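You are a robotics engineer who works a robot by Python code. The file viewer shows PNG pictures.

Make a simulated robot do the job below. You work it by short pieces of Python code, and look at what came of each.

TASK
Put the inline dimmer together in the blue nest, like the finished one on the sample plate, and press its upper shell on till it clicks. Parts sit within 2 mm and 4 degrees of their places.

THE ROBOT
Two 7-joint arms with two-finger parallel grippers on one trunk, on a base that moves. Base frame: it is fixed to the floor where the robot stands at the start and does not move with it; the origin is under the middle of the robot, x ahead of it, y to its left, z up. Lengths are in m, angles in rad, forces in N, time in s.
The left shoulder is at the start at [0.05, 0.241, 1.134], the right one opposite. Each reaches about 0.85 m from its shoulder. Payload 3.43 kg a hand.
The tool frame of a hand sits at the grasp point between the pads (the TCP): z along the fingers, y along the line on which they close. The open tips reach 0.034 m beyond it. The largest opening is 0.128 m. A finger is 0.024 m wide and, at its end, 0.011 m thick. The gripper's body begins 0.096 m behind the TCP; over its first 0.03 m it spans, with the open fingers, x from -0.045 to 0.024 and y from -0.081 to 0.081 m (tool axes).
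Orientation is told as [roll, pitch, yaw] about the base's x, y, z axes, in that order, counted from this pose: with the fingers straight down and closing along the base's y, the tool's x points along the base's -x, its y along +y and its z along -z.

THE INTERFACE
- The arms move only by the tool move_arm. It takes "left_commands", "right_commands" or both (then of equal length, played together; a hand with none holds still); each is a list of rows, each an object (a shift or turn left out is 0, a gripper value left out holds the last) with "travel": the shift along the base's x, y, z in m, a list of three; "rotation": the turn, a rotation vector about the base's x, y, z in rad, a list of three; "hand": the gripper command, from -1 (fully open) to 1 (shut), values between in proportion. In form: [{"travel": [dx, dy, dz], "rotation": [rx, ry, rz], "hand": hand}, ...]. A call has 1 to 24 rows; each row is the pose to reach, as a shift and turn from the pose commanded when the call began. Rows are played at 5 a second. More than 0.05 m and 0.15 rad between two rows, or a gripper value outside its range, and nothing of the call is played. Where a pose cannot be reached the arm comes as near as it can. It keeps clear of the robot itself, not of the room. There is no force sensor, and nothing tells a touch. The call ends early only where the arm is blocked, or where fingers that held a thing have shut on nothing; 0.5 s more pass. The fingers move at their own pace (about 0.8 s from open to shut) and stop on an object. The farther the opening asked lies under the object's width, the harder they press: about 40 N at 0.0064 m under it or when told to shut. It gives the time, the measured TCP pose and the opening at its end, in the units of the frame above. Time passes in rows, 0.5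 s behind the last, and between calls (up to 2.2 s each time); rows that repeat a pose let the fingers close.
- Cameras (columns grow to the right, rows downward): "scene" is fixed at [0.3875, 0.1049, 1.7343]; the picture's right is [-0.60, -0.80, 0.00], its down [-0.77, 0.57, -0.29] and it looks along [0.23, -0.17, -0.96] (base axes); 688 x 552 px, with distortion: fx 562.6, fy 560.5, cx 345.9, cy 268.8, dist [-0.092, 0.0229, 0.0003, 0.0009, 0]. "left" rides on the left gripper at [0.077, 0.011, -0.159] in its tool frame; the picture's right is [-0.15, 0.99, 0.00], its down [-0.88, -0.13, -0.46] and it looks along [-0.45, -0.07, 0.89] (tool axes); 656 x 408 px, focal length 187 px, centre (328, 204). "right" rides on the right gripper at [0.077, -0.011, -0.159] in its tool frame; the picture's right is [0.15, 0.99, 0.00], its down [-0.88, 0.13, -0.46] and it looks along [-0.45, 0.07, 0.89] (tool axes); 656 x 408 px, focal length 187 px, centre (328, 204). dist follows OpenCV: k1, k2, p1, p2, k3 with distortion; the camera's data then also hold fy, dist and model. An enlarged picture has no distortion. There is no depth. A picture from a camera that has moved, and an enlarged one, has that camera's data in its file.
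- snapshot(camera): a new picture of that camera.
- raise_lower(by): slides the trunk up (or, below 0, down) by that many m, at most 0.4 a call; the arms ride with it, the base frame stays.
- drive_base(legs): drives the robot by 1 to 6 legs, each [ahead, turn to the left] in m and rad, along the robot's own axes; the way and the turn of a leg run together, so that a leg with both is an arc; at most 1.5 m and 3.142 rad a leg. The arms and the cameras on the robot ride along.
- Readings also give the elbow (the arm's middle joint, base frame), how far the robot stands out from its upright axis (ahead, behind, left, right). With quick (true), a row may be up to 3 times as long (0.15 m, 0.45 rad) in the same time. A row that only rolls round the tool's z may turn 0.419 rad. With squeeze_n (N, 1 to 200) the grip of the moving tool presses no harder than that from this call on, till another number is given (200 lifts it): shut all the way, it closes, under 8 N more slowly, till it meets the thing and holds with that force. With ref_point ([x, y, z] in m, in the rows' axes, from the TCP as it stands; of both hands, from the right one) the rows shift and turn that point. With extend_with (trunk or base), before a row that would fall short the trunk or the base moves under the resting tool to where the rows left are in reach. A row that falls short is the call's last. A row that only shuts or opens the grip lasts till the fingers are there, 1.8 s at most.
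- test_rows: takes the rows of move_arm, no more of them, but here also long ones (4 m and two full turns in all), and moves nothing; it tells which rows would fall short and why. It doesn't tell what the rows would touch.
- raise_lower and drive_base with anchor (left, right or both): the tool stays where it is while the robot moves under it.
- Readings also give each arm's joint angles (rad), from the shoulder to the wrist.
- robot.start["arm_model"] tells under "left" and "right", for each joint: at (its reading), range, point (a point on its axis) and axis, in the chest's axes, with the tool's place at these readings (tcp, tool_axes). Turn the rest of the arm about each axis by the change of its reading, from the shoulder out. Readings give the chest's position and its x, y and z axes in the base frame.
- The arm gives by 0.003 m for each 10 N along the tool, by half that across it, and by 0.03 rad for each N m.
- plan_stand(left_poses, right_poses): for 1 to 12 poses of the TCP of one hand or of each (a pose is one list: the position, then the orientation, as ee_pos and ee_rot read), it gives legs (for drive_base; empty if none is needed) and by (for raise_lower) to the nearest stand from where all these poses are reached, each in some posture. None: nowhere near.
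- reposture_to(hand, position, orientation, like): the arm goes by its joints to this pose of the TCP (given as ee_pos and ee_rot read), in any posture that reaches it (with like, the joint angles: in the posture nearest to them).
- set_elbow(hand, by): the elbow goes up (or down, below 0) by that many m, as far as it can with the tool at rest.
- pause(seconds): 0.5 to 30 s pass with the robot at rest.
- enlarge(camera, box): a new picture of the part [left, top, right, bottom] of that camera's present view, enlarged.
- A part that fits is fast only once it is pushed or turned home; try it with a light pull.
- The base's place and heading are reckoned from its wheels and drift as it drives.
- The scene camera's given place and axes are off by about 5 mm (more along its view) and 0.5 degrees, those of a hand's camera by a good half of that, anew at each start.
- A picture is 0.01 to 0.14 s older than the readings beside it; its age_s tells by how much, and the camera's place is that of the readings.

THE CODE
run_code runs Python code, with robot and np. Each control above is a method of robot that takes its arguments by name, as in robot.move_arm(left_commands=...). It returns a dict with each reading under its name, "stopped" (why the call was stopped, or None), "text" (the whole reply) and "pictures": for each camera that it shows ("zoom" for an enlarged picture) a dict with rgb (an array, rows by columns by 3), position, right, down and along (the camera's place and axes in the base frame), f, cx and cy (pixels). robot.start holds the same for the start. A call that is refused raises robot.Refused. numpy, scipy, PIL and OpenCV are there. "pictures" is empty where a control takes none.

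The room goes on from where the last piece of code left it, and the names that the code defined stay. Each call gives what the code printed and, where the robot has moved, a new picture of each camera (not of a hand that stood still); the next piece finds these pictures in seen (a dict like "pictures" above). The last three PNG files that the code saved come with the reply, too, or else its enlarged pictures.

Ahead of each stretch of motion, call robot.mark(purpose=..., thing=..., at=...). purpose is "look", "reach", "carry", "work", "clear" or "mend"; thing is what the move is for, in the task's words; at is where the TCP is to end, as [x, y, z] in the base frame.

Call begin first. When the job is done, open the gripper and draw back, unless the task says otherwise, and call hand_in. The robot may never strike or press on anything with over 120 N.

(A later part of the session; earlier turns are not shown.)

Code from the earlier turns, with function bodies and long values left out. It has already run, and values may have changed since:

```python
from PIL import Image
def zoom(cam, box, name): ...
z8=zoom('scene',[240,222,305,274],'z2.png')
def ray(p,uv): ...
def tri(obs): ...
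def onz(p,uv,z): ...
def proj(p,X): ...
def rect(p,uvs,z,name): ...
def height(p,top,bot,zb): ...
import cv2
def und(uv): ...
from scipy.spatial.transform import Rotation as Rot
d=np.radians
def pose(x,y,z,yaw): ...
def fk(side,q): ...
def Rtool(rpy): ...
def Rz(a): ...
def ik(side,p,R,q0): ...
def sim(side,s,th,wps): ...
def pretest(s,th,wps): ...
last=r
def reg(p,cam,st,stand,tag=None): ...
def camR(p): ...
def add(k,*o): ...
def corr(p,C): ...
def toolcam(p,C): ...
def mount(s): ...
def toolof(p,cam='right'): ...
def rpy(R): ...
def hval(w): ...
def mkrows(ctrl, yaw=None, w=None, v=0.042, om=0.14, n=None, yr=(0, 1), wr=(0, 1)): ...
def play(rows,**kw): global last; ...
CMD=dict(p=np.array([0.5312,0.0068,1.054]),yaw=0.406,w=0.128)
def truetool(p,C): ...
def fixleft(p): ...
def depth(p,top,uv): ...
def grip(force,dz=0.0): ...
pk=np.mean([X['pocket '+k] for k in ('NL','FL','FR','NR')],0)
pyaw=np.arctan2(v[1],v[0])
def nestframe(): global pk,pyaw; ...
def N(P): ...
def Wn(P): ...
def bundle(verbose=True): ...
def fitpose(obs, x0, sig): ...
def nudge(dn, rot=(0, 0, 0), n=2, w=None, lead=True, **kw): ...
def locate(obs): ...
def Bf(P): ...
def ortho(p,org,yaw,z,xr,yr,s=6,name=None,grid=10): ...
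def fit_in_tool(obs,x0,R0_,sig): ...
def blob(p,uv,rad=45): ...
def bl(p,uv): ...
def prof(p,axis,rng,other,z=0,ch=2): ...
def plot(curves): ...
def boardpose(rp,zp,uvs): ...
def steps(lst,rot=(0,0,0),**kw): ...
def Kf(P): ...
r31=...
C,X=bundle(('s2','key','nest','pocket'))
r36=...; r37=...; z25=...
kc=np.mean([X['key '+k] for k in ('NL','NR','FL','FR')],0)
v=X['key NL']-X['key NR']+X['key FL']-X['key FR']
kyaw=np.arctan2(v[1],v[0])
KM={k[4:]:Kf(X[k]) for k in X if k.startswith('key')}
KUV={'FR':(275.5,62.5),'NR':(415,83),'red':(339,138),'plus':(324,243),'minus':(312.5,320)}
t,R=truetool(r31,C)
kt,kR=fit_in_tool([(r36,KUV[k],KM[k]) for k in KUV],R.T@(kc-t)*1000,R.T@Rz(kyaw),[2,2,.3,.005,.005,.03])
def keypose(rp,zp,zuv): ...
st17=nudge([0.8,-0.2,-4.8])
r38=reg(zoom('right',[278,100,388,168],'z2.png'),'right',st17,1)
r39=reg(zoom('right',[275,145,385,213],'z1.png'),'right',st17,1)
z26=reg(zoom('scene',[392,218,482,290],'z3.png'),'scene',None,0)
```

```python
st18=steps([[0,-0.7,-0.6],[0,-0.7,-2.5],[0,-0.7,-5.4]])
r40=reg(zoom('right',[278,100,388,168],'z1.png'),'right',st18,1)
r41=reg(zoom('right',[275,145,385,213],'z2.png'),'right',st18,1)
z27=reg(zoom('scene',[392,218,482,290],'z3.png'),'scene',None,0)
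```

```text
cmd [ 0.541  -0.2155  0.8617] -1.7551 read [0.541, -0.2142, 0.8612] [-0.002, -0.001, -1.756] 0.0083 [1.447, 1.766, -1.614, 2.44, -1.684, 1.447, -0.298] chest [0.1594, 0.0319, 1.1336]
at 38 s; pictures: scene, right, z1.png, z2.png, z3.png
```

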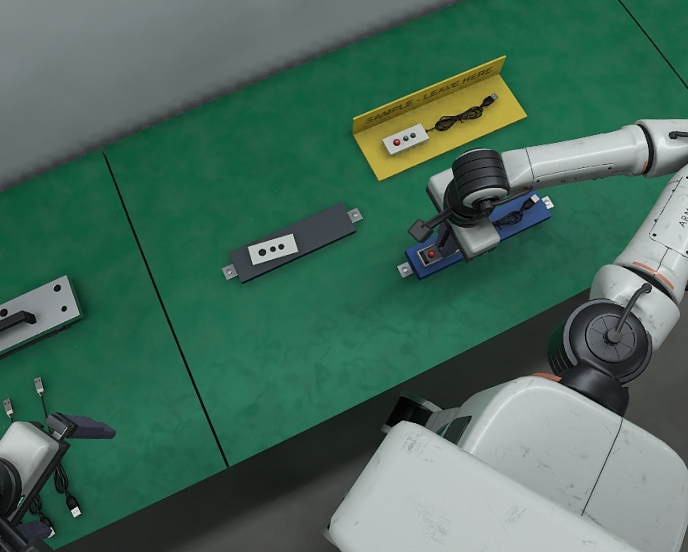

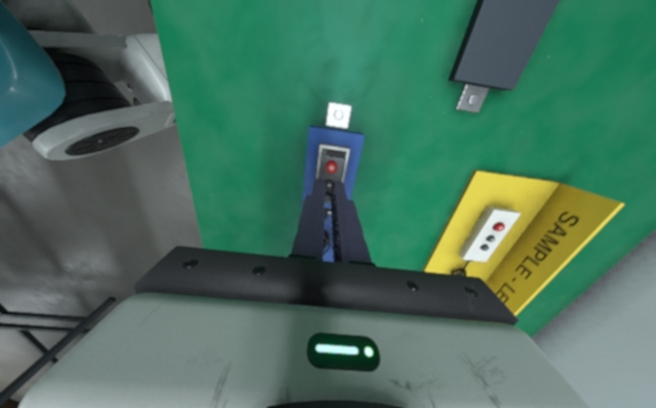

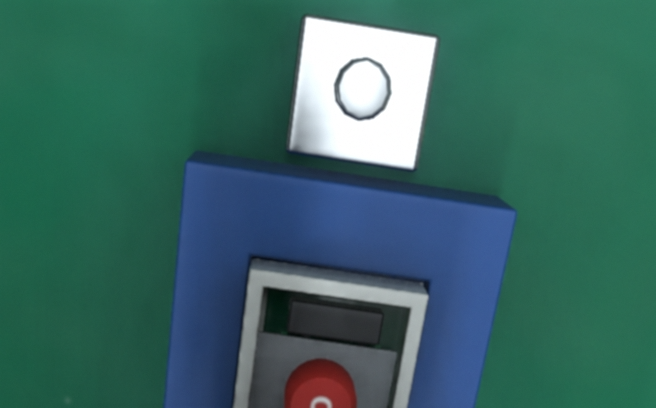

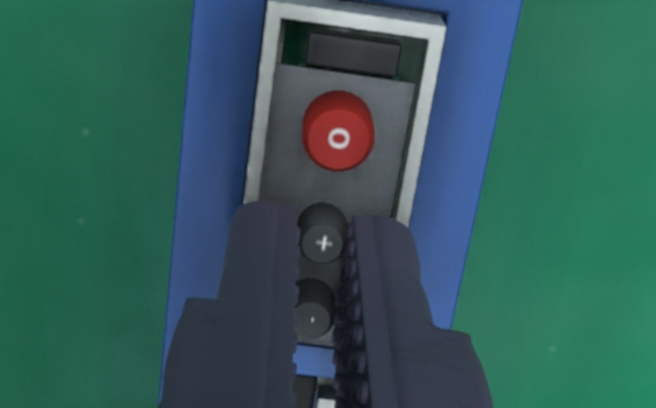

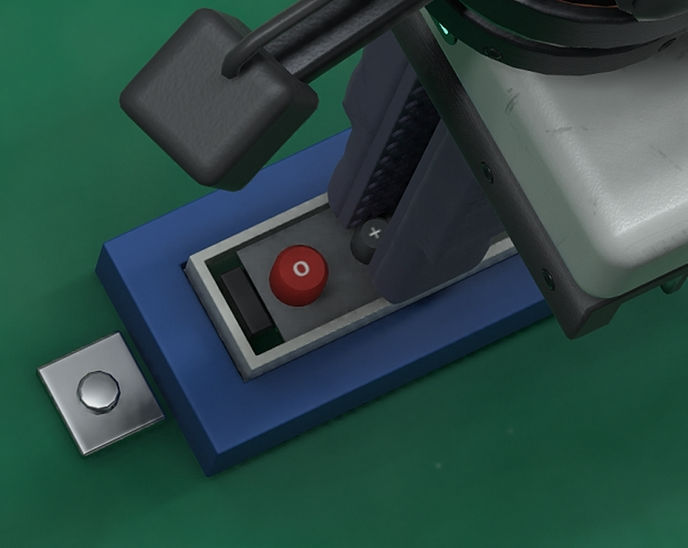

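```python
locate([(r40,(362.5,89),X['nest screw']),(r40,(186,162),X['nest top near-left']),(r40,(517,210),X['nest top far-left']),(r40,(196,149),X['nest bot near-left']),(r40,(498,195),X['nest bot far-left']),(r40,(250,255.5),X['pocket NL']),(r40,(429,281),X['pocket FL']),(r40,(429,295),X['s2 a']),(r40,(249,269),X['s2 d'])])
kp=keypose(r41,z27,{'NR':(237,252),'red':(301.5,269),'plus':(375.5,232.5)})
uc=np.mean([X['up '+k] for k in ('NL','NR','FL','FR')],0);v=X['up NR']-X['up NL']+X['up FR']-X['up FL'];uyaw=np.arctan2(v[1],v[0])
def Uf(P): return (np.array(P)-uc)@Rz(uyaw)*1000
print(uc,np.degrees(uyaw))
for k in X:
    if k.startswith(('up','tray NL')): print(k,Uf(X[k]).round(2))
print('holes',[Uf(onz(corr(z8,C),uv,uc[2])).round(2) for uv in [(237.5,320),(349.5,286.5),(437,260.5)]])
sc=np.mean([X['samp '+k] for k in ('NL','NR','FL','FR')],0);v=X['samp NR']-X['samp NL']+X['samp FR']-X['samp FL'];syaw=np.arctan2(v[1],v[0])
for k in X:
    if k.startswith('samp'): print(k,((X[k]-sc)@Rz(syaw)*1000).round(2))
print(sc)
r42=reg(zoom('right',[440,195,550,285],'z1.png'),'right',st18,1)
```

```text
located [ 0.5412 -0.2152  0.8616] [-0.002  -0.0029 -1.7569] tips [ 8.66 -0.75  8.21] res [-0.7 -0.3 -1.5 -1.9 -0.2  0.7 -0.8  1.9 -0.7  0.9 -0.8 -0.4  2.1  0.5 -0.  -0.2  2.8 -0.1  0.5 -2.5  0.8 -0.6  0.4 -0.1]
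by tool [-1.1938 -0.6375  5.5965] [-0.1271 -0.1926 -0.065 ]
pose [-1.11 -0.65  5.41] [-0.11 -0.21 -0.04] res [ 0.4  0.2 -0.6 -0.4 -0.1 -0.  -0.4  0.2 -0.   0.1 -0.8 -0.1 -0.3 -0.8  0.3  0.1]
[0.7169 0.0223 0.8195] -108.45935173152317
up NL [-40.33 -17.36   0.05]
up FL [-40.32  17.36  -0.02]
up FR [40.4  17.4  -0.15]
tray NL [-68.11 -38.62  -8.38]
up NR [ 40.25 -17.4    0.12]
up NLb [-40.49 -16.97  -8.08]
up NRb [ 40.47 -17.28  -8.04]
holes [array([-19.07,   0.15,   0.  ]), array([0.05, 0.09, 0.  ]), array([15.02,  0.01,  0.  ])]
samp NL [-39.93 -17.19  -0.05]
samp FL [-40.1   17.19   0.19]
samp FR [39.91 17.11  0.06]
samp NR [ 40.12 -17.11  -0.2 ]
samp NLb [-39.78 -17.21  -8.09]
samp red [-19.     0.04   4.63]
samp plus [-0.05  0.34  4.79]
samp minus [15.03  0.69  4.34]
[ 0.7503 -0.2955  0.8206]
at 38 s; pictures: z1.png
```

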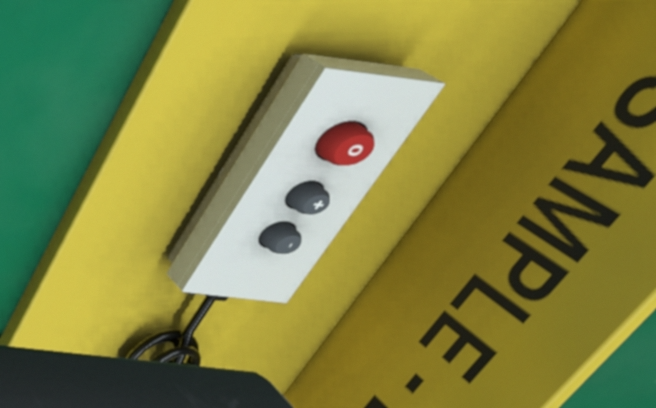

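```python
dw=(Rz(pyaw)@np.array([-0.45,0.3,0])/1000).tolist()
play([dict(travel=dw,rotation=[0,0,0],hand=1.0)])
robot.mark(purpose='clear',thing='button strip',at=CMD['p'].tolist())
play([dict(travel=[0,0,0],rotation=[0,0,0],hand=hval(0.02))])
g=uc.copy();g[2]=uc[2]-0.0055+0.034
rows=mkrows([CMD['p']+[0,0,0.07],[0.63,-0.09,0.915],[g[0],g[1],0.915],[g[0],g[1],0.89],g],yaw=uyaw,w=0.05,yr=(0.1,0.75),wr=(0.1,0.6),v=0.035)
tr=robot.test_rows(right_commands=rows)['text'];print(len(rows),tr,g)
if 'every row' in tr and last['right_grip_width']>0.016:
    robot.mark(purpose='reach',thing='upper shell',at=g.tolist())
    st19=play(rows)
    r43=reg(zoom('right',[263,135,403,235],'z1.png'),'right',st19,1)
    z28=reg(zoom('scene',[392,218,482,290],'z3.png'),'scene',None,0)
```

```text
cmd [ 0.5413 -0.2152  0.8617] -1.7551 read [0.541, -0.2142, 0.8612] [-0.002, -0.001, -1.756] 0.0083 [1.447, 1.768, -1.614, 2.44, -1.684, 1.447, -0.3] chest [0.1595, 0.0319, 1.1336]
cmd [ 0.5413 -0.2152  0.8617] -1.7551 read [0.5416, -0.2156, 0.8601] [-0.002, -0.001, -1.756] 0.0195 [1.445, 1.768, -1.618, 2.44, -1.686, 1.443, -0.298] chest [0.1595, 0.0319, 1.1336]
13 every row is in reach [0.7169 0.0223 0.848 ]
cmd [0.7169 0.0223 0.848 ] -1.893 read [0.7182, 0.0216, 0.8495] [0.002, -0.003, -1.89] 0.0494 [1.452, 0.74, -1.555, 1.56, -1.662, 1.508, -0.021] chest [0.1588, 0.0321, 1.1338]
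at 42 s; pictures: scene, right, z1.png, z3.png
```

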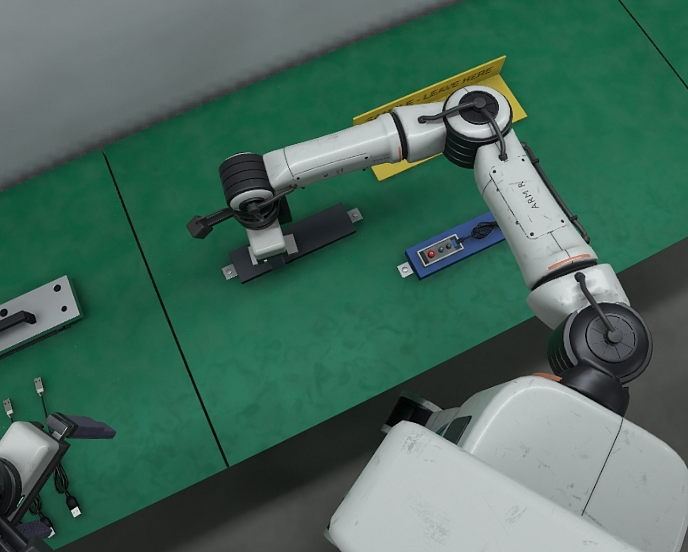

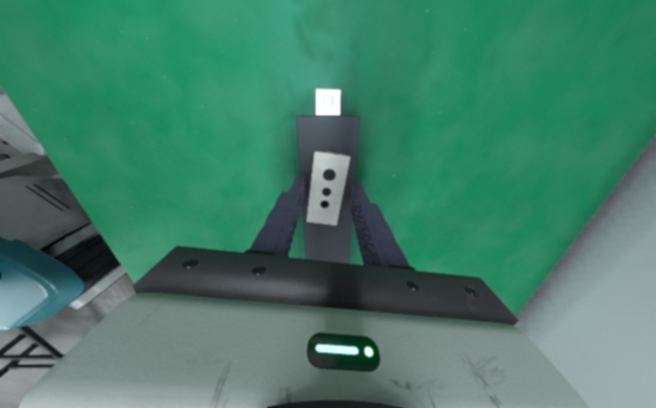

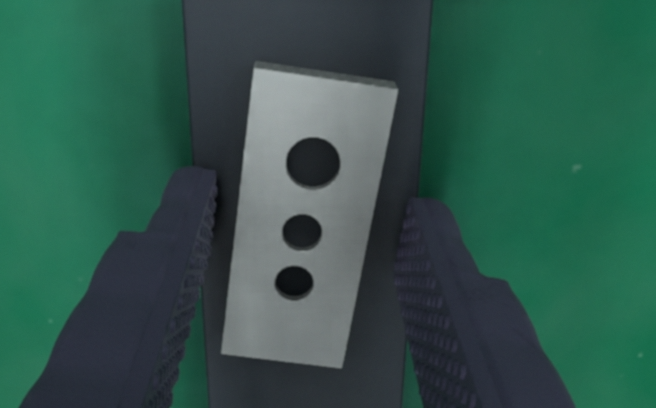

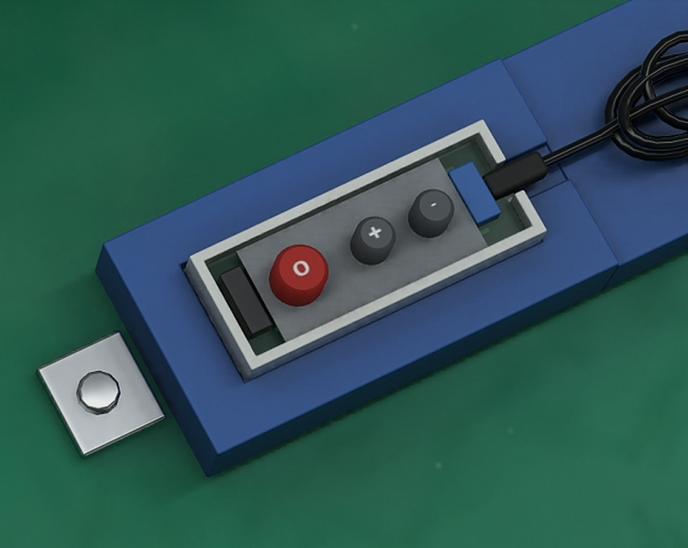

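```python
for k,uv in {'NL':(254,67),'FL':(399,89),'FR':(342,368),'NR':(221,353),'NLb':(255,61)}.items(): add('up '+k,(r43,uv))
C,X=bundle(('up',));nestframe()
t,R=truetool(r43,C);print(t,rpy(R))
for k in X:
    if k.startswith('up'): print(k,(R.T@(X[k]-t)*1000).round(2))
for zz in (7.2,7.6):
    P=N([onz(corr(z28,C),uv,pk[2]+zz/1000) for uv in [(190,255),(252,368),(548,231),(483,119)]]);print(P.round(2).tolist(),P.mean(0))
print([N(onz(corr(z28,C),uv,pk[2]+0.0142)).round(2) for uv in [(301.5,268.5),(375,232.5),(433,204.5)]])
```

```text
rms 0.8544521300689584
scene [ 0.25 -1.54 -2.03  0.84 -4.45 -4.42] [1.34 1.46 0.75 1.48 1.34 0.74]
left [-2.37 -1.02 -2.39  1.54  5.64 -0.78] [0.62 0.69 0.67 1.18 1.27 1.27]
right [-0.58 -4.12  2.61 -2.35  2.41  6.48] [0.23 0.23 0.35 0.97 0.98 0.84]
base [-0.58 -2.23  5.23] [0.55 0.88 1.38]
hw 0.53 0.12
dw 1.61 0.29
('right', 22.4) [-0.2 -0.   0.5  0.5 -0.9  0.2] reading [-0.5  0.2  0.1  0.9 -0.2  1.2]
('right', 23.1) [-0.9 -0.4 -1.  -1.4 -0.4  0.2] reading [-0.9  0.1 -1.  -1.2 -1.4 -0.2]
('right', 29.5) [-1.   0.3 -0.2 -0.1 -0.2  0.9] reading [-0.6  0.4 -0.2 -0.2  0.5  1.5]
('right', 41.6) [ 0.5 -1.4  0.3 -0.  -0.1  0.3] reading [ 0.5 -1.8  1.1 -0.4  0.   0.3]
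up NL [0.7132 0.066  0.8197] [0.2 0.2 0.4] [0.5, 0.8, 0.3, 0.3, 0.9, 0.8]
up FL [0.7462 0.0549 0.8196] [0.2 0.2 0.4] [0.6, 0.7, 0.3, 1.6, 0.6, 1.2]
up FR [ 0.7205 -0.0216  0.8196] [0.2 0.2 0.4] [1.3, 0.3, 0.1, 0.8, 1.6, 0.9]
up NR [ 0.6875 -0.0104  0.8198] [0.2 0.2 0.4] [0.7, 0.3, 0.5, 0.4]
up NLb [0.7134 0.066  0.8118] [0.2 0.2 0.4] [1.7, 1.1, 2.2, 1.3]
up NRb [ 0.6876 -0.0107  0.8117] [0.2 0.2 0.4] [2.1, 0.8]
nest [ 0.5435 -0.2069  0.8196] -100.56300255076731
[0.7181 0.022  0.8487] [ 0.002  -0.0026 -1.8901]
up NL [ 40.29 -18.58  28.88]
up FL [40.15 16.22 29.02]
up FR [-40.6   15.94  29.31]
up NR [-40.32 -18.92  28.96]
up NLb [ 40.39 -18.42  36.81]
up NRb [-40.5  -18.79  37.1 ]
[[-37.42, 14.85, 7.2], [-37.4, -14.87, 7.2], [38.25, -15.38, 7.2], [38.12, 14.71, 7.2]] [ 0.3865 -0.1757  7.2   ]
[[-37.52, 14.75, 7.6], [-37.51, -14.96, 7.6], [38.11, -15.47, 7.6], [37.98, 14.61, 7.6]] [ 0.2644 -0.2679  7.6   ]
[array([-18.26,  -0.59,  14.2 ]), array([ 0.66, -0.26, 14.2 ]), array([15.6 , -0.09, 14.2 ])]
at 42 s; pictures: none, as the robot has not moved
```

```python
st20=grip(40)
r44=reg(zoom('right',[263,135,403,235],'z1.png'),'right',st20,1)
if 0.029<st20['right_grip_width']<0.036:
    tgt=Wn([0.5,-0.5,55.5]);robot.mark(purpose='carry',thing='upper shell',at=Wn([0.3,-0.2,40]).tolist())
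    rows=mkrows([CMD['p']+[0,0,0.07],[0.63,-0.09,0.915],[tgt[0],tgt[1],0.92],[tgt[0],tgt[1],0.905],tgt],yaw=pyaw-d(0.25),yr=(0.1,0.8),v=0.033)
    tr=robot.test_rows(right_commands=rows)['text'];print(len(rows),tr)
    if 'every row' in tr:
        st21=play(rows)
        r45=reg(zoom('right',[263,135,403,235],'z1.png'),'right',st21,1)
        r46=reg(zoom('right',[278,108,388,176],'z2.png'),'right',st21,1)
        z29=reg(zoom('scene',[392,218,482,290],'z3.png'),'scene',None,0)
```

```text
cmd [0.7169 0.0223 0.848 ] -1.893 read [0.718, 0.0213, 0.8495] [0.002, -0.003, -1.89] 0.0344 [1.45, 0.742, -1.555, 1.562, -1.662, 1.508, -0.021] chest [0.1588, 0.0321, 1.1338]
13 every row is in reach
cmd [ 0.5429 -0.2073  0.8751] -1.7595 read [0.5447, -0.2064, 0.873] [-0.001, -0.005, -1.757] 0.0344 [1.426, 1.731, -1.539, 2.44, -1.642, 1.487, -0.265] chest [0.1589, 0.0321, 1.1335]
at 46 s; pictures: scene, right, z1.png, z2.png, z3.png
```

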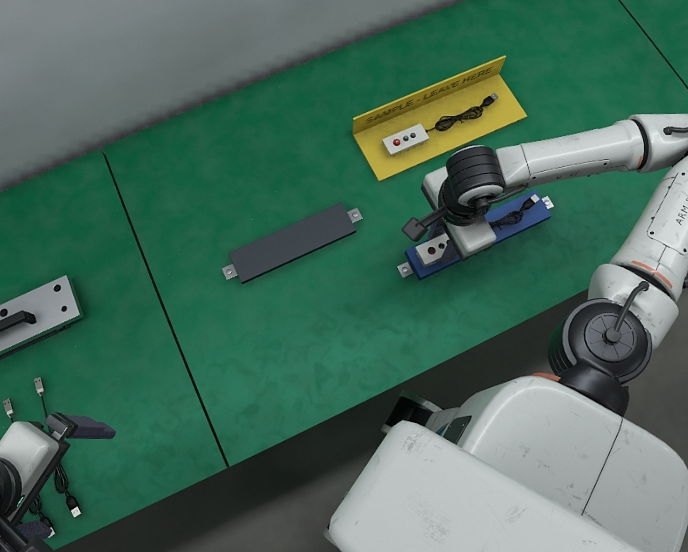

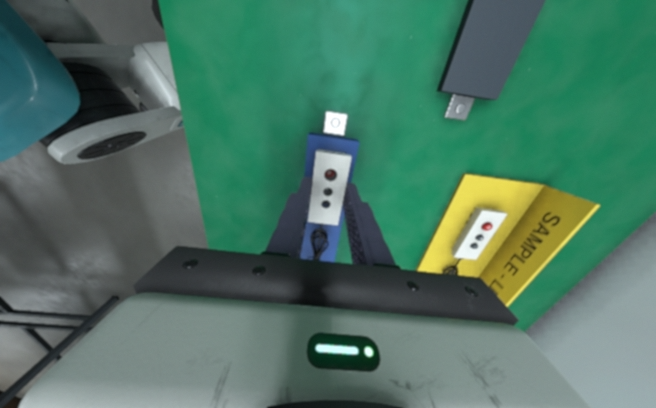

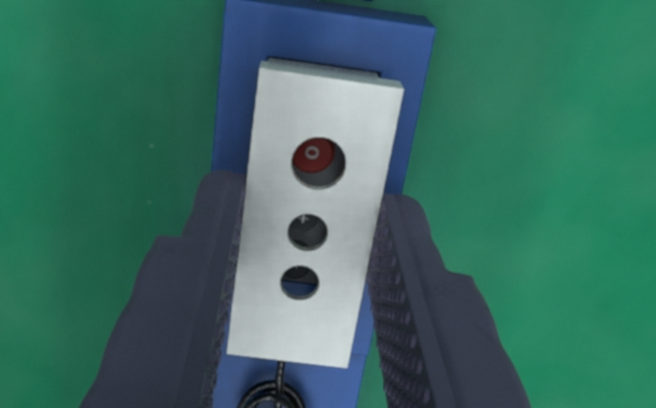

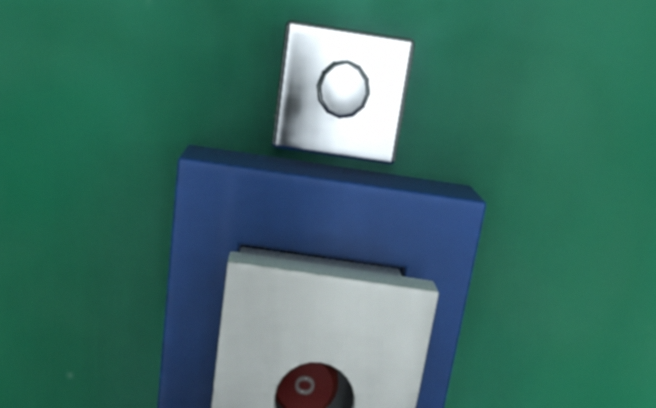

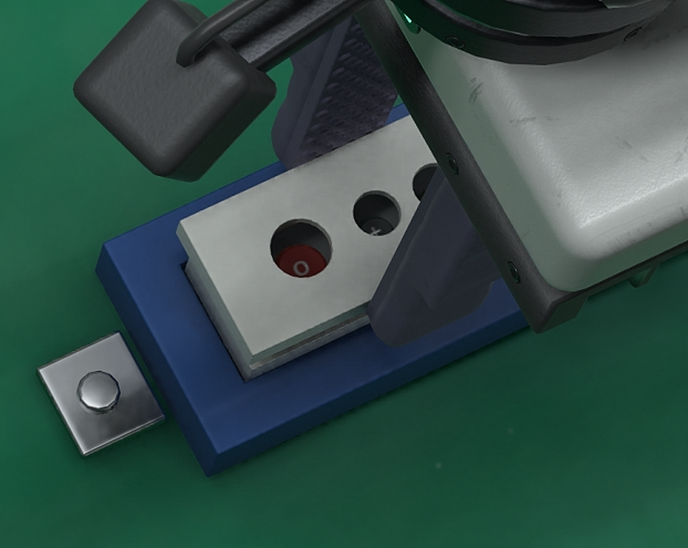

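```python
uc=np.mean([X['up '+k] for k in ('NL','NR','FL','FR')],0);v=X['up NR']-X['up NL']+X['up FR']-X['up FL'];uyaw=np.arctan2(v[1],v[0])
UM={'NL':(-40.35,-17.4,0),'FL':(-40.35,17.4,0),'FR':(40.35,17.4,0),'NR':(40.35,-17.4,0),'red':(-19,0,0),'plus':(0,0,0),'minus':(15,0,0)}
UUV={'NL':(259.5,67),'FL':(404.5,88.5),'FR':(347.5,368),'NR':(226.5,353.5)}
t,R=truetool(r43,C)
ut,uR=fit_in_tool([(r45,UUV[k],UM[k]) for k in UUV],R.T@(uc-t)*1000,R.T@Rz(uyaw),[2,3,.3,.005,.005,.03])
def uppose(rp,zp,zuv):
    t,R=truetool(rp,C);x0=np.r_[N(t+R@ut),Rot.from_matrix(Rz(pyaw).T@R@uR).as_rotvec()];print('by tool',x0[:3],np.degrees(x0[3:]))
    fitpose([(zp,zuv[k],UM[k]) for k in zuv],x0,[3,3,.05,.002,.002,.02])
    return fitpose([(rp,UUV[k],UM[k]) for k in UUV]+[(zp,zuv[k],UM[k]) for k in zuv],x0,[3,3,.5,.005,.005,.01])
X_red=onz(corr(z28,C),(301.5,268.5),pk[2]+0.0143)
locate([(r46,(343,89),X['nest screw']),(r46,(180,159),X['nest top near-left']),(r46,(486,203),X['nest top far-left']),(r46,(189.5,144),X['nest bot near-left']),(r46,(469,186),X['nest bot far-left']),(r46,(239.5,244),X['pocket NL']),(r46,(406,268),X['pocket FL']),(r46,(305,385),X_red)])
up=uppose(r45,z29,{'NL':(251,357),'FL':(179,222),'red':(301.5,248.5),'plus':(377,213.5)})
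```

```text
in tool [ 0.16  0.15 28.88] [-0.01 -0.14 -0.07] [ 0.4  0.5 -0.5  0.2 -0.2 -0.6  0.3 -0.5  0.1  0.5 -0.5 -0.  -0.5 -0. ]
located [ 0.5441 -0.2068  0.874 ] [-0.0009 -0.0053 -1.7575] tips [-0.08  0.57 20.45] res [-0.   0.6 -1.9 -1.3  0.4  0.4 -1.   0.9  1.9 -0.  -1.1  0.2  1.4  0.  -0.  -0.1 -1.4 -0.9  2.2 -0.   0.   0.3]
by tool [-0.2681  0.7229 25.5662] [-0.1522 -0.2922 -0.2839]
pose [-0.45  0.71 25.57] [-0.15 -0.31 -0.35] res [ 1.1 -0.6  0.  -0.5 -0.7  0.6 -0.5  0.6]
pose [-0.44  0.7  25.81] [-0.13 -0.45 -0.3 ] res [ 0.4 -0.2 -0.3 -0.4 -0.2 -0.4  0.1 -0.3  1.3 -0.7  0.2 -0.6 -0.4  0.4 -0.2  0.3]
at 46 s; pictures: none, as the robot has not moved
```

```python
st22=nudge([0.5,-0.4,-8.8],(0,0.15,0))
r47=reg(zoom('right',[263,135,403,235],'z1.png'),'right',st22,1)
r48=reg(zoom('right',[278,108,388,176],'z2.png'),'right',st22,1)
z30=reg(zoom('scene',[392,218,482,290],'z3.png'),'scene',None,0)
```

```text
cmd [ 0.5424 -0.2077  0.8663] -1.7595 read [0.5438, -0.2078, 0.8657] [0.004, 0.002, -1.757] 0.0344 [1.407, 1.74, -1.56, 2.443, -1.672, 1.45, -0.269] chest [0.1588, 0.0321, 1.1335]
at 46 s; pictures: scene, right, z1.png, z2.png, z3.png
```

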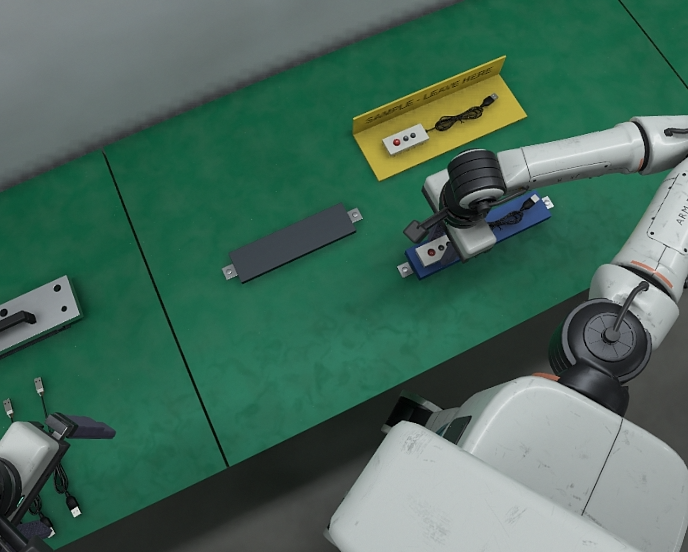

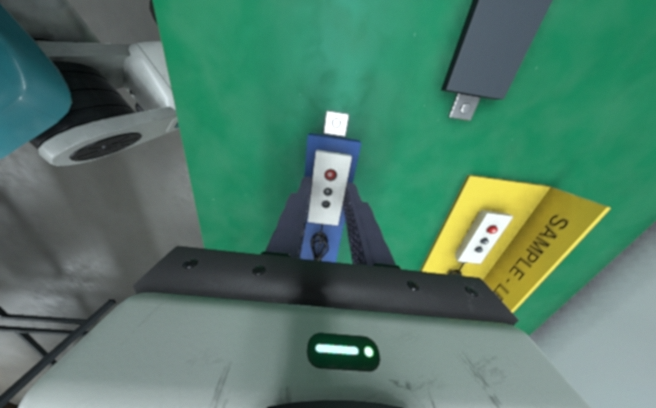

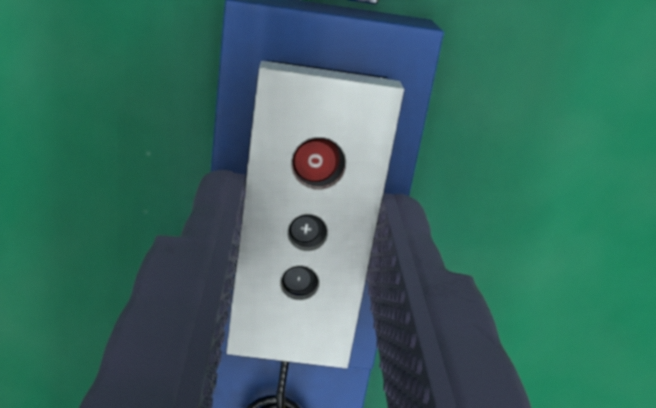

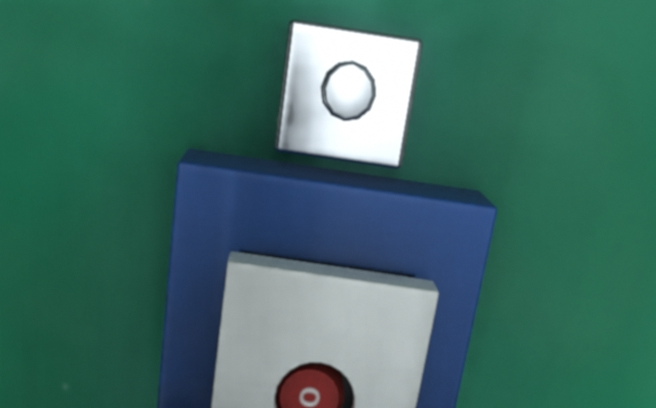

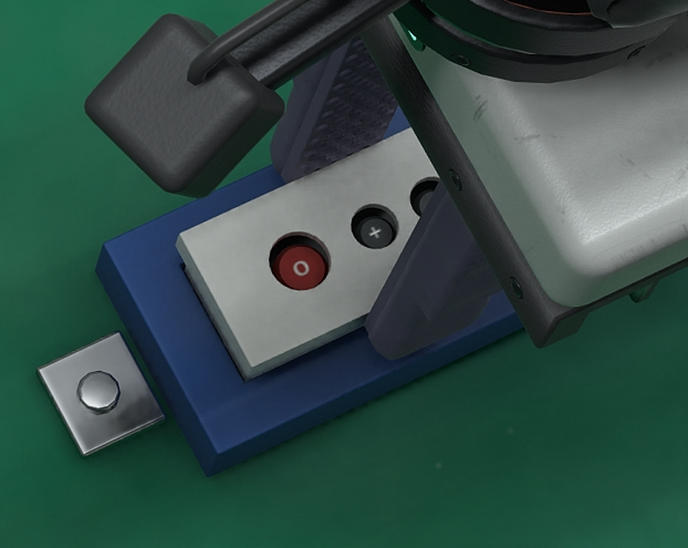

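```python
X_plus=onz(corr(z28,C),(375,232.5),pk[2]+0.0143);X_minus=onz(corr(z28,C),(433,204.5),pk[2]+0.0143)
locate([(r48,(348.5,90.5),X['nest screw']),(r48,(179,162),X['nest top near-left']),(r48,(497,208),X['nest top far-left']),(r48,(189,148),X['nest bot near-left']),(r48,(480,191),X['nest bot far-left']),(r48,(309.5,396.5),X_red),(r47,(306,229),X_plus),(r47,(299,279),X_minus)])
up=uppose(r47,z30,{'NL':(249,368),'FL':(178.5,235),'red':(299.5,261),'plus':(374.5,226.5)})
```

```text
located [ 0.5432 -0.2075  0.8657] [ 0.0027  0.0022 -1.7575] tips [ 0.52 -0.11 12.08] res [-0.1  0.5 -1.1 -0.5  0.6  0.5 -0.9  0.5 -0.3 -0.2  0.5  0.3  0.6 -0.7  0.6 -1.  -1.4  0.4 -0.3  0.1  0.5  0.7]
by tool [ 0.3699  0.0249 17.2025] [ 0.0557  0.1344 -0.2836]
pose [ 0.13  0.22 17.2 ] [ 0.05  0.12 -0.41] res [ 1.5 -0.1 -0.3 -1.2 -0.6  0.6 -0.6  0.7]
pose [ 0.11  0.08 17.62] [ 0.03 -0.01 -0.36] res [ 1.  -0.4  0.3 -0.5  0.1 -0.3  0.2 -0.3  2.   0.1  0.1 -1.  -0.1  0.7 -0.1  0.6]
at 46 s; pictures: none, as the robot has not moved
```

```python
st23=steps([[0.05,-0.1,-2.5],[0.05,-0.1,-5.5],[0.05,-0.1,-8.0]])
r49=reg(zoom('right',[263,135,403,235],'z1.png'),'right',st23,1)
r50=reg(zoom('right',[278,108,388,176],'z2.png'),'right',st23,1)
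z31=reg(zoom('scene',[392,218,482,290],'z3.png'),'scene',None,0)
```

```text
cmd [ 0.5423 -0.2078  0.8583] -1.7595 read [0.5433, -0.2084, 0.8591] [0.005, 0.002, -1.757] 0.0344 [1.389, 1.735, -1.576, 2.44, -1.696, 1.428, -0.265] chest [0.1587, 0.0322, 1.1336]
at 47 s; pictures: scene, right, z1.png, z2.png, z3.png
```

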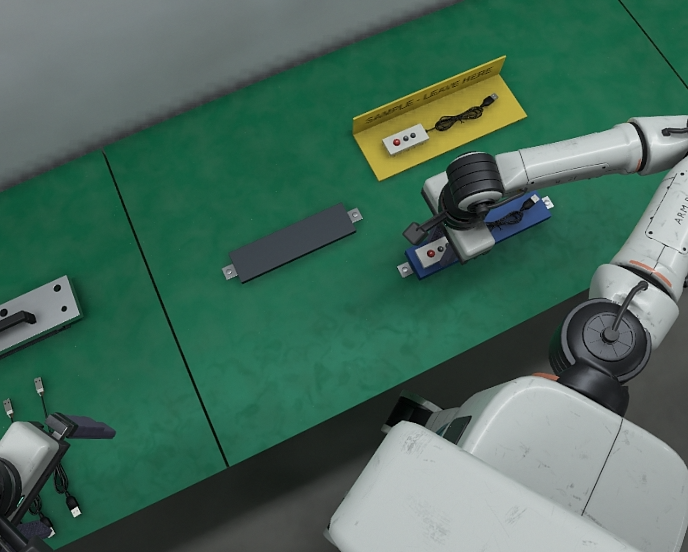

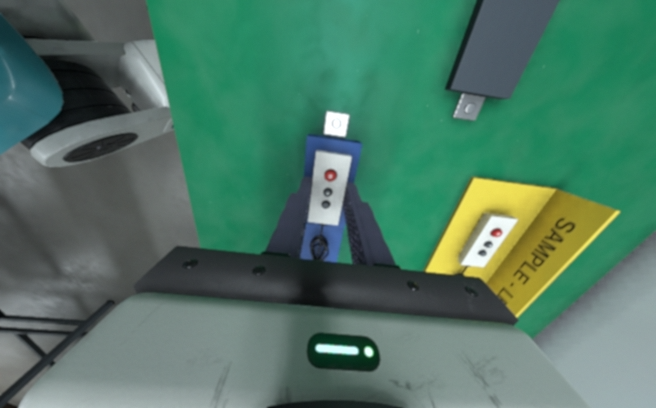

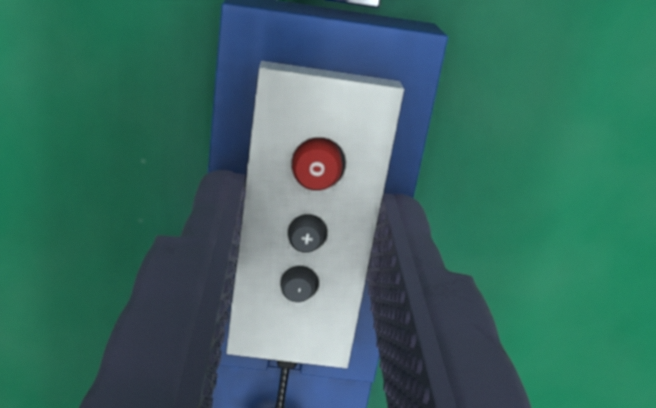

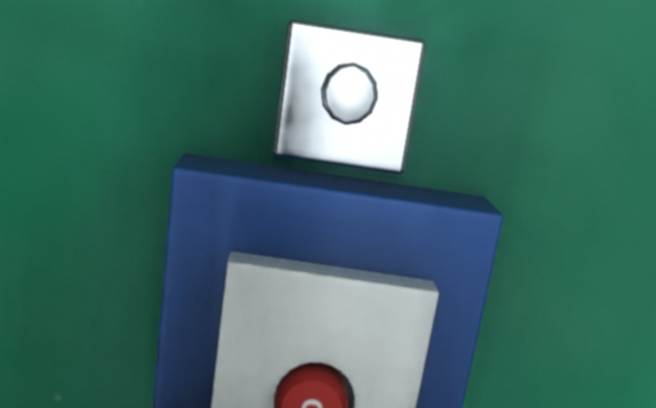

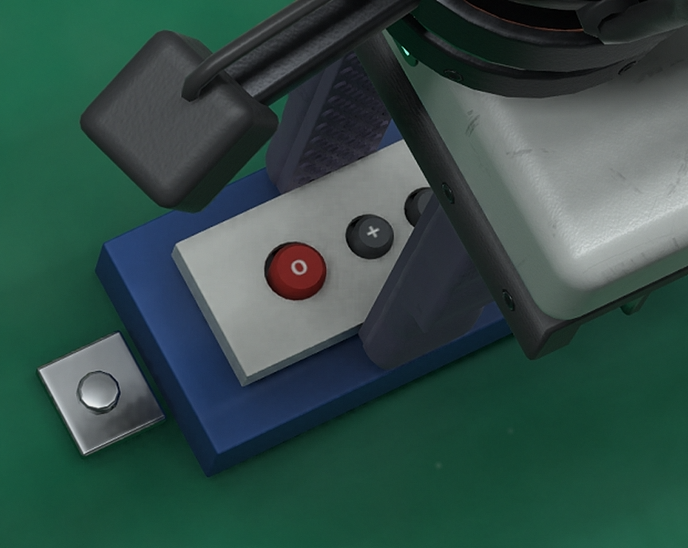

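```python
locate([(r50,(349.5,93.5),X['nest screw']),(r50,(174,168),X['nest top near-left']),(r50,(503,215),X['nest top far-left']),(r50,(185,153),X['nest bot near-left']),(r50,(485,197),X['nest bot far-left'])])
up=uppose(r49,z31,{'NL':(245.5,376),'FL':(175,244)})
robot.mark(purpose='work',thing='upper shell',at=Wn([0.3,-0.1,38.3]).tolist())
st24=steps([[0,0,-2],[0,0,-4.5],[0,0,-7],[0,0,-9]])
r51=reg(zoom('right',[263,135,403,235],'z1.png'),'right',st24,1)
r52=reg(zoom('right',[278,108,388,176],'z2.png'),'right',st24,1)
z32=reg(zoom('scene',[392,218,482,290],'z3.png'),'scene',None,0)
```

```text
located [ 0.5432 -0.2074  0.859 ] [ 0.0044  0.0018 -1.7582] tips [ 0.45 -0.08  5.41] res [ 0.   0.6 -0.  -0.9  0.7  0.1 -0.5  0.1 -0.5 -0.7 -0.5  2.4 -0.2  0.3  0.2  0.1]
by tool [ 0.2985  0.0507 10.5324] [ 0.1495  0.1149 -0.3266]
pose [ 0.05  0.17 10.53] [ 0.14  0.11 -0.54] res [ 0.4  0.8 -0.4 -0.8]
pose [ 0.09  0.09 10.91] [ 0.11  0.04 -0.41] res [ 0.9 -0.2  0.2 -0.3 -0.1 -0.3  0.1 -0.4  1.3  0.9  0.1 -0.6]
cmd [ 0.5423 -0.2078  0.8493] -1.7595 read [0.5431, -0.2073, 0.858] [0.008, -0.001, -1.758] 0.0344 [1.381, 1.733, -1.578, 2.438, -1.709, 1.421, -0.26] chest [0.1583, 0.032, 1.1334]
at 48 s; pictures: scene, z1.png, z2.png, z3.png
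```

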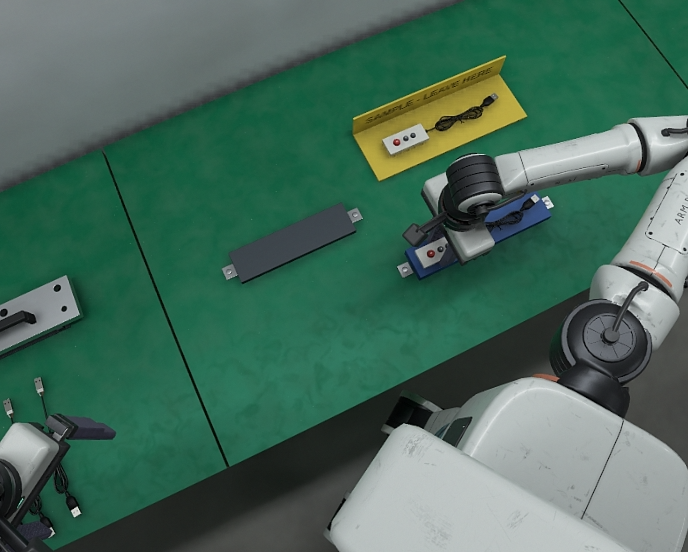

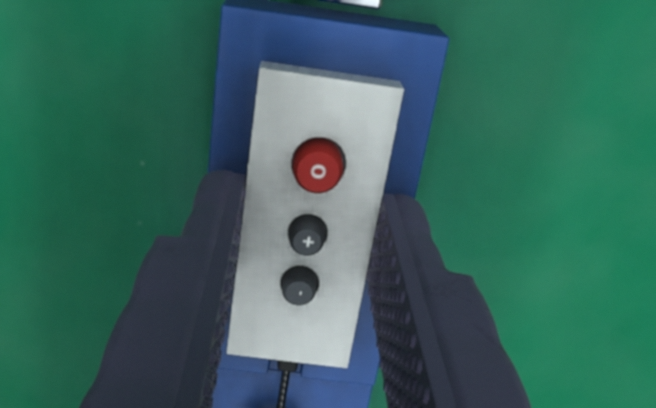

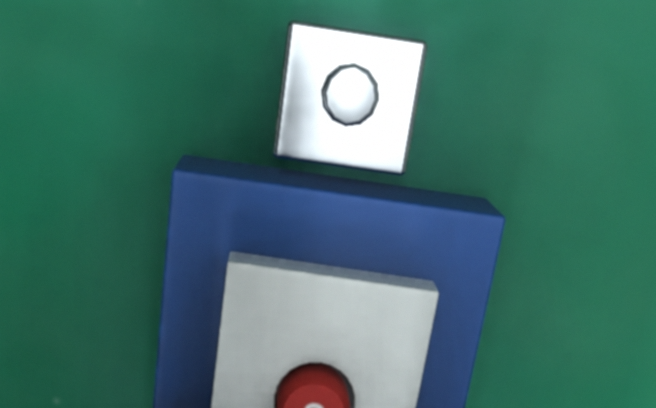

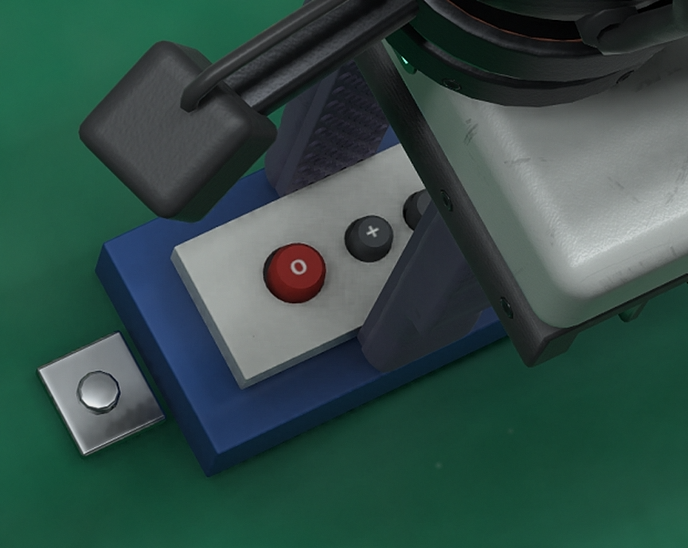

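```python
robot.mark(purpose='work',thing='upper shell',at=(CMD['p']+[0,0,0.011]).tolist())
st25=steps([[0,0,4],[0,0,8],[0,0,11]])
r53=reg(zoom('right',[263,135,403,235],'z1.png'),'right',st25,1)
r54=reg(zoom('right',[278,108,388,176],'z2.png'),'right',st25,1)
z33=reg(zoom('scene',[392,218,482,290],'z3.png'),'scene',None,0)
```

```text
cmd [ 0.5423 -0.2078  0.8603] -1.7595 read [0.5429, -0.2081, 0.8598] [0.005, 0.001, -1.759] 0.0344 [1.384, 1.738, -1.567, 2.442, -1.693, 1.428, -0.265] chest [0.159, 0.0312, 1.1348]
at 49 s; pictures: scene, z1.png, z2.png, z3.png
```

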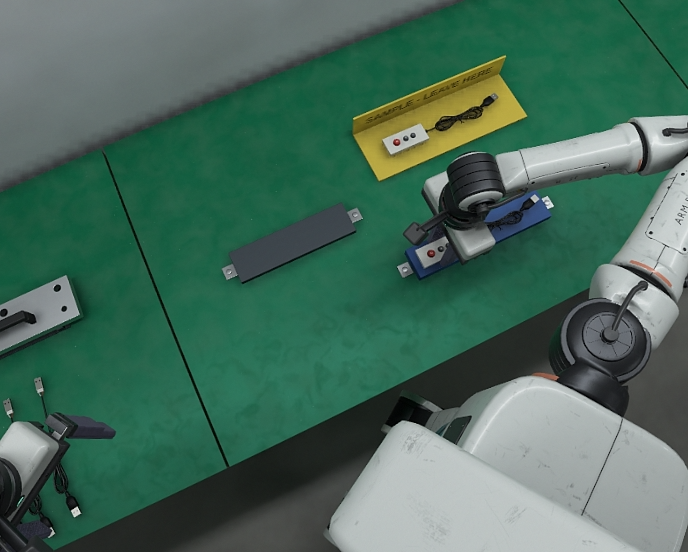

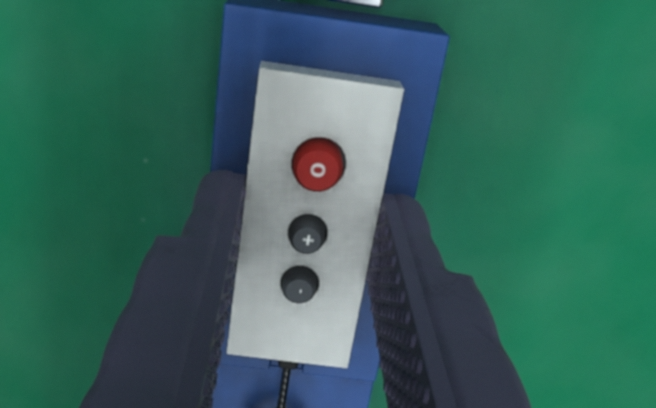

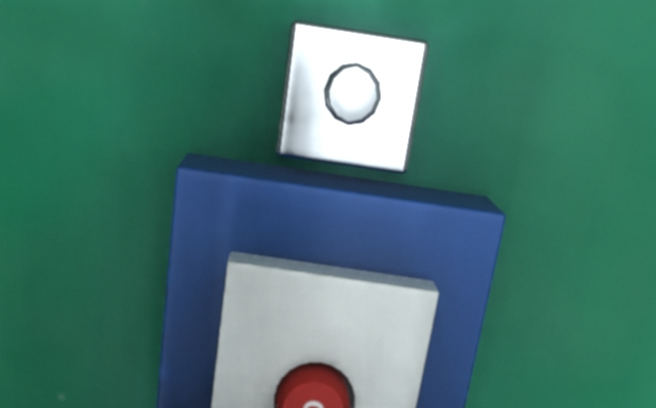

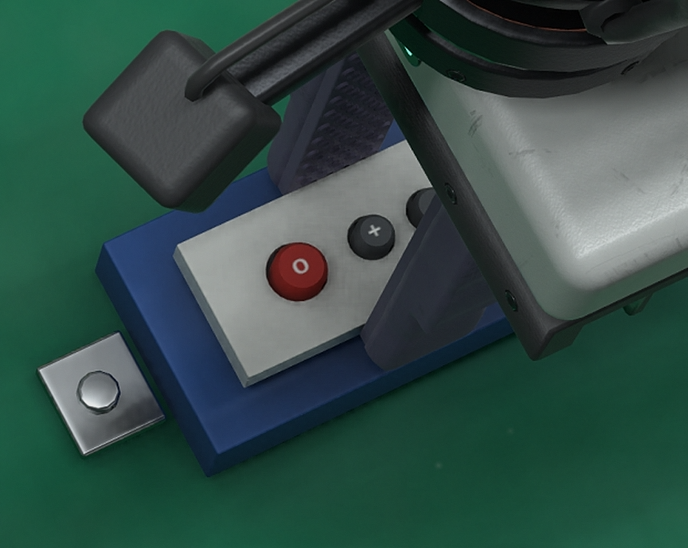

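```python
def shift(pa,pb,uv,rx,ry=None,sr=8):
    ry=ry or rx
    A=cv2.cvtColor(pa['rgb'],cv2.COLOR_RGB2GRAY).astype(np.float32);B=cv2.cvtColor(pb['rgb'],cv2.COLOR_RGB2GRAY).astype(np.float32);u,v=uv
    m=cv2.matchTemplate(B[v-ry-sr:v+ry+sr+1,u-rx-sr:u+rx+sr+1],A[v-ry:v+ry+1,u-rx:u+rx+1],cv2.TM_CCOEFF_NORMED);j,i=np.unravel_index(m.argmax(),m.shape)
    i=min(max(i,1),2*sr-1);j=min(max(j,1),2*sr-1)
    q=lambda a,b,c:0.5*(a-c)/(a-2*b+c)
    return np.array([i-sr+q(*m[j,i-1:i+2]),j-sr+q(*m[j-1:j+2,i])]).round(2)
for nm,uv,r_ in [('red',(317,169),10),('plus',(307,238),7),('minus',(299,290),4),('corner',(403,88),8),('corner2',(347,366),8),('nestFL',(446,36),12),('sleeve',(285,372),8)]:
    print('hand',nm,shift(r49,r51,uv,r_),shift(r49,r53,uv,r_))
for nm,uv,r_ in [('red',(299,268),10),('plus',(373,231),8),('NL',(245,374),10),('FL',(177,245),10)]:
    print('scene',nm,shift(z31,z32,uv,r_),shift(z31,z33,uv,r_))
Image.fromarray(np.hstack([cv2.resize(p['rgb'][125:400,255:365],None,fx=3.5,fy=3.5,interpolation=cv2.INTER_CUBIC) for p in (r49,r51,r53)])).save('z1.png')
for p in (r49,r51,r53): print(toolof(p)[0],rpy(toolof(p)[1]))
t,R=truetool(r49,C);q=toolcam(r49,C);P=np.array([0.019,0,0.0245]);print('px per mm: z',proj(q,P+[0,0,.001])-proj(q,P),'x',proj(q,P+[.001,0,0])-proj(q,P))
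q=corr(z31,C);print('scene px per mm up',proj(q,Wn([-19,0,15]))-proj(q,Wn([-19,0,14])),'x',proj(q,Wn([-18,0,14]))-proj(q,Wn([-19,0,14])))
```

```text
hand red [1.32 2.56] [0.93 1.07]
hand plus [1.22 2.89] [1.07 1.19]
hand minus [1.19 3.05] [1.21 1.11]
hand corner [0.02 0.  ] [0.02 0.02]
hand corner2 [ 0.06 -0.02] [0.05 0.02]
hand nestFL [0.85 1.33] [ 1.66 -0.05]
hand sleeve [0.92 1.36] [1.13 1.2 ]
scene red [-0.44 -0.25] [ 1.47 -1.21]
scene plus [-0.58 -0.25] [ 1.27 -1.15]
scene NL [-1.14  3.12] [1.64 0.98]
scene FL [-1.03  3.1 ] [1.54 0.86]
[ 0.5438 -0.2079  0.8589] [ 0.0041  0.0008 -1.7604]
[ 0.5423 -0.2067  0.8579] [ 0.0086 -0.0006 -1.7583]
[ 0.544  -0.2068  0.8604] [ 0.0035  0.0013 -1.7586]
px per mm: z [-0.071  -1.3228] x [ 0.6067 -3.8587]
scene px per mm up [ 0.634  -1.4132] x [ 3.9311 -1.8421]
at 49 s; pictures: z1.png
```

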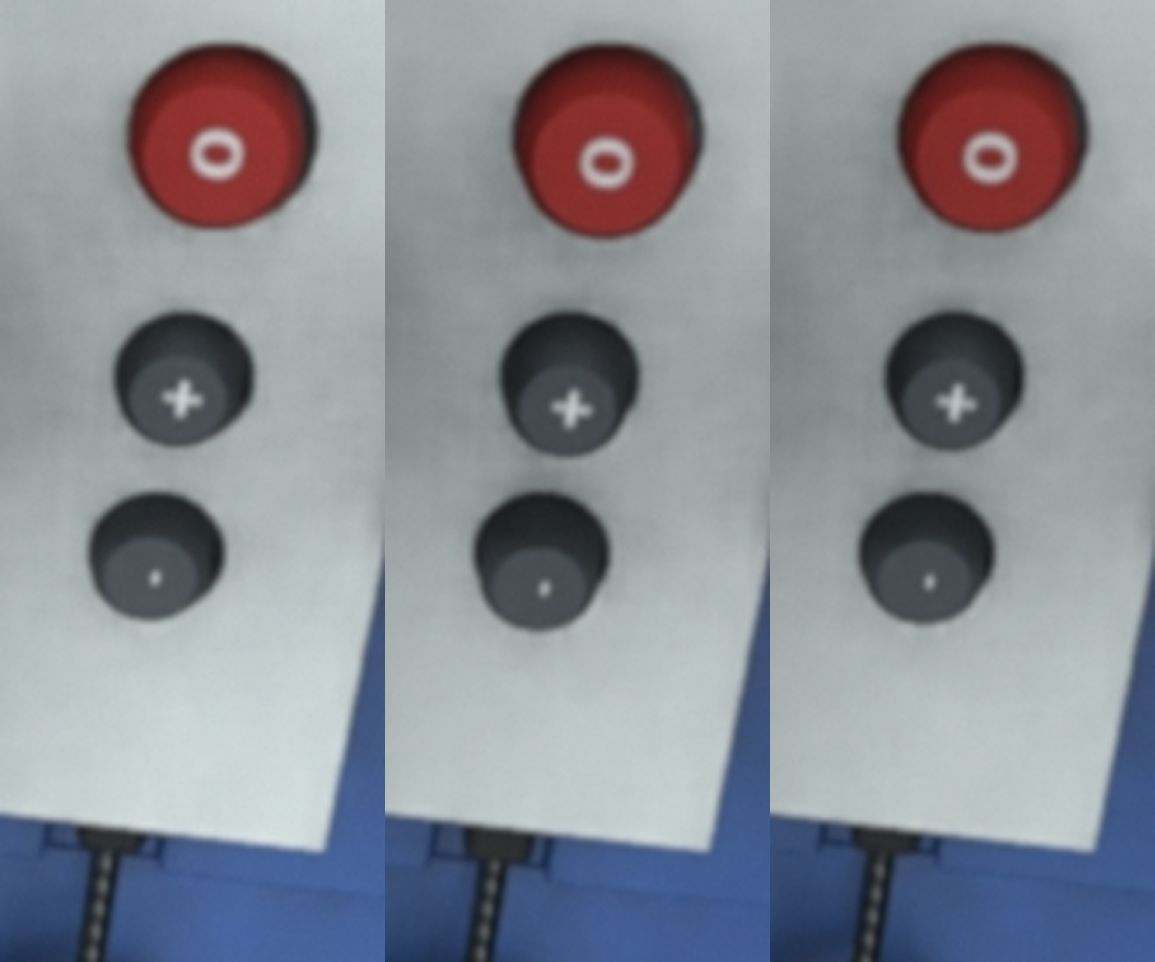

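```python
st26=steps([[0,0,0.9],[0,0,1.8]])
r55=reg(zoom('right',[263,135,403,235],'z2.png'),'right',st26,1)
z34=reg(zoom('scene',[392,218,482,290],'z3.png'),'scene',None,0)
def cmpall(rs,zs):
    for nm,uv,r_ in [('red',(317,169),10),('plus',(307,238),7),('minus',(299,290),4),('corner',(403,88),8),('corner2',(347,366),8),('nestFL',(446,36),12)]:
        print('hand',nm,*[shift(r49,p,uv,r_) for p in rs])
    for nm,uv,r_ in [('red',(299,268),10),('plus',(373,231),8),('NL',(245,374),10),('FL',(177,245),10)]:
        print('scene',nm,*[shift(z31,p,uv,r_) for p in zs])
    Image.fromarray(np.hstack([cv2.resize(p['rgb'][125:400,255:365],None,fx=3,fy=3,interpolation=cv2.INTER_CUBIC) for p in rs[-4:]])).save('z1.png')
cmpall([r51,r53,r55],[z32,z33,z34])
```

```text
cmd [ 0.5423 -0.2078  0.8621] -1.7595 read [0.5428, -0.2078, 0.8609] [0.005, 0.002, -1.759] 0.0344 [1.386, 1.742, -1.562, 2.443, -1.688, 1.431, -0.269] chest [0.1591, 0.0312, 1.135]
hand red [1.32 2.56] [0.93 1.07] [1.03 1.92]
hand plus [1.22 2.89] [1.07 1.19] [1.07 1.84]
hand minus [1.19 3.05] [1.21 1.11] [1.12 1.54]
hand corner [0.02 0.  ] [0.02 0.02] [-0.01 -0.05]
hand corner2 [ 0.06 -0.02] [0.05 0.02] [0.06 0.05]
hand nestFL [0.85 1.33] [ 1.66 -0.05] [ 0.99 -2.15]
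scene red [-0.44 -0.25] [ 1.47 -1.21] [ 4.16 -4.39]
scene plus [-0.58 -0.25] [ 1.27 -1.15] [ 3.94 -4.18]
scene NL [-1.14  3.12] [1.64 0.98] [ 3.83 -1.13]
scene FL [-1.03  3.1 ] [1.54 0.86] [ 3.2  -1.28]
at 50 s; pictures: scene, z2.png, z3.png, z1.png
```

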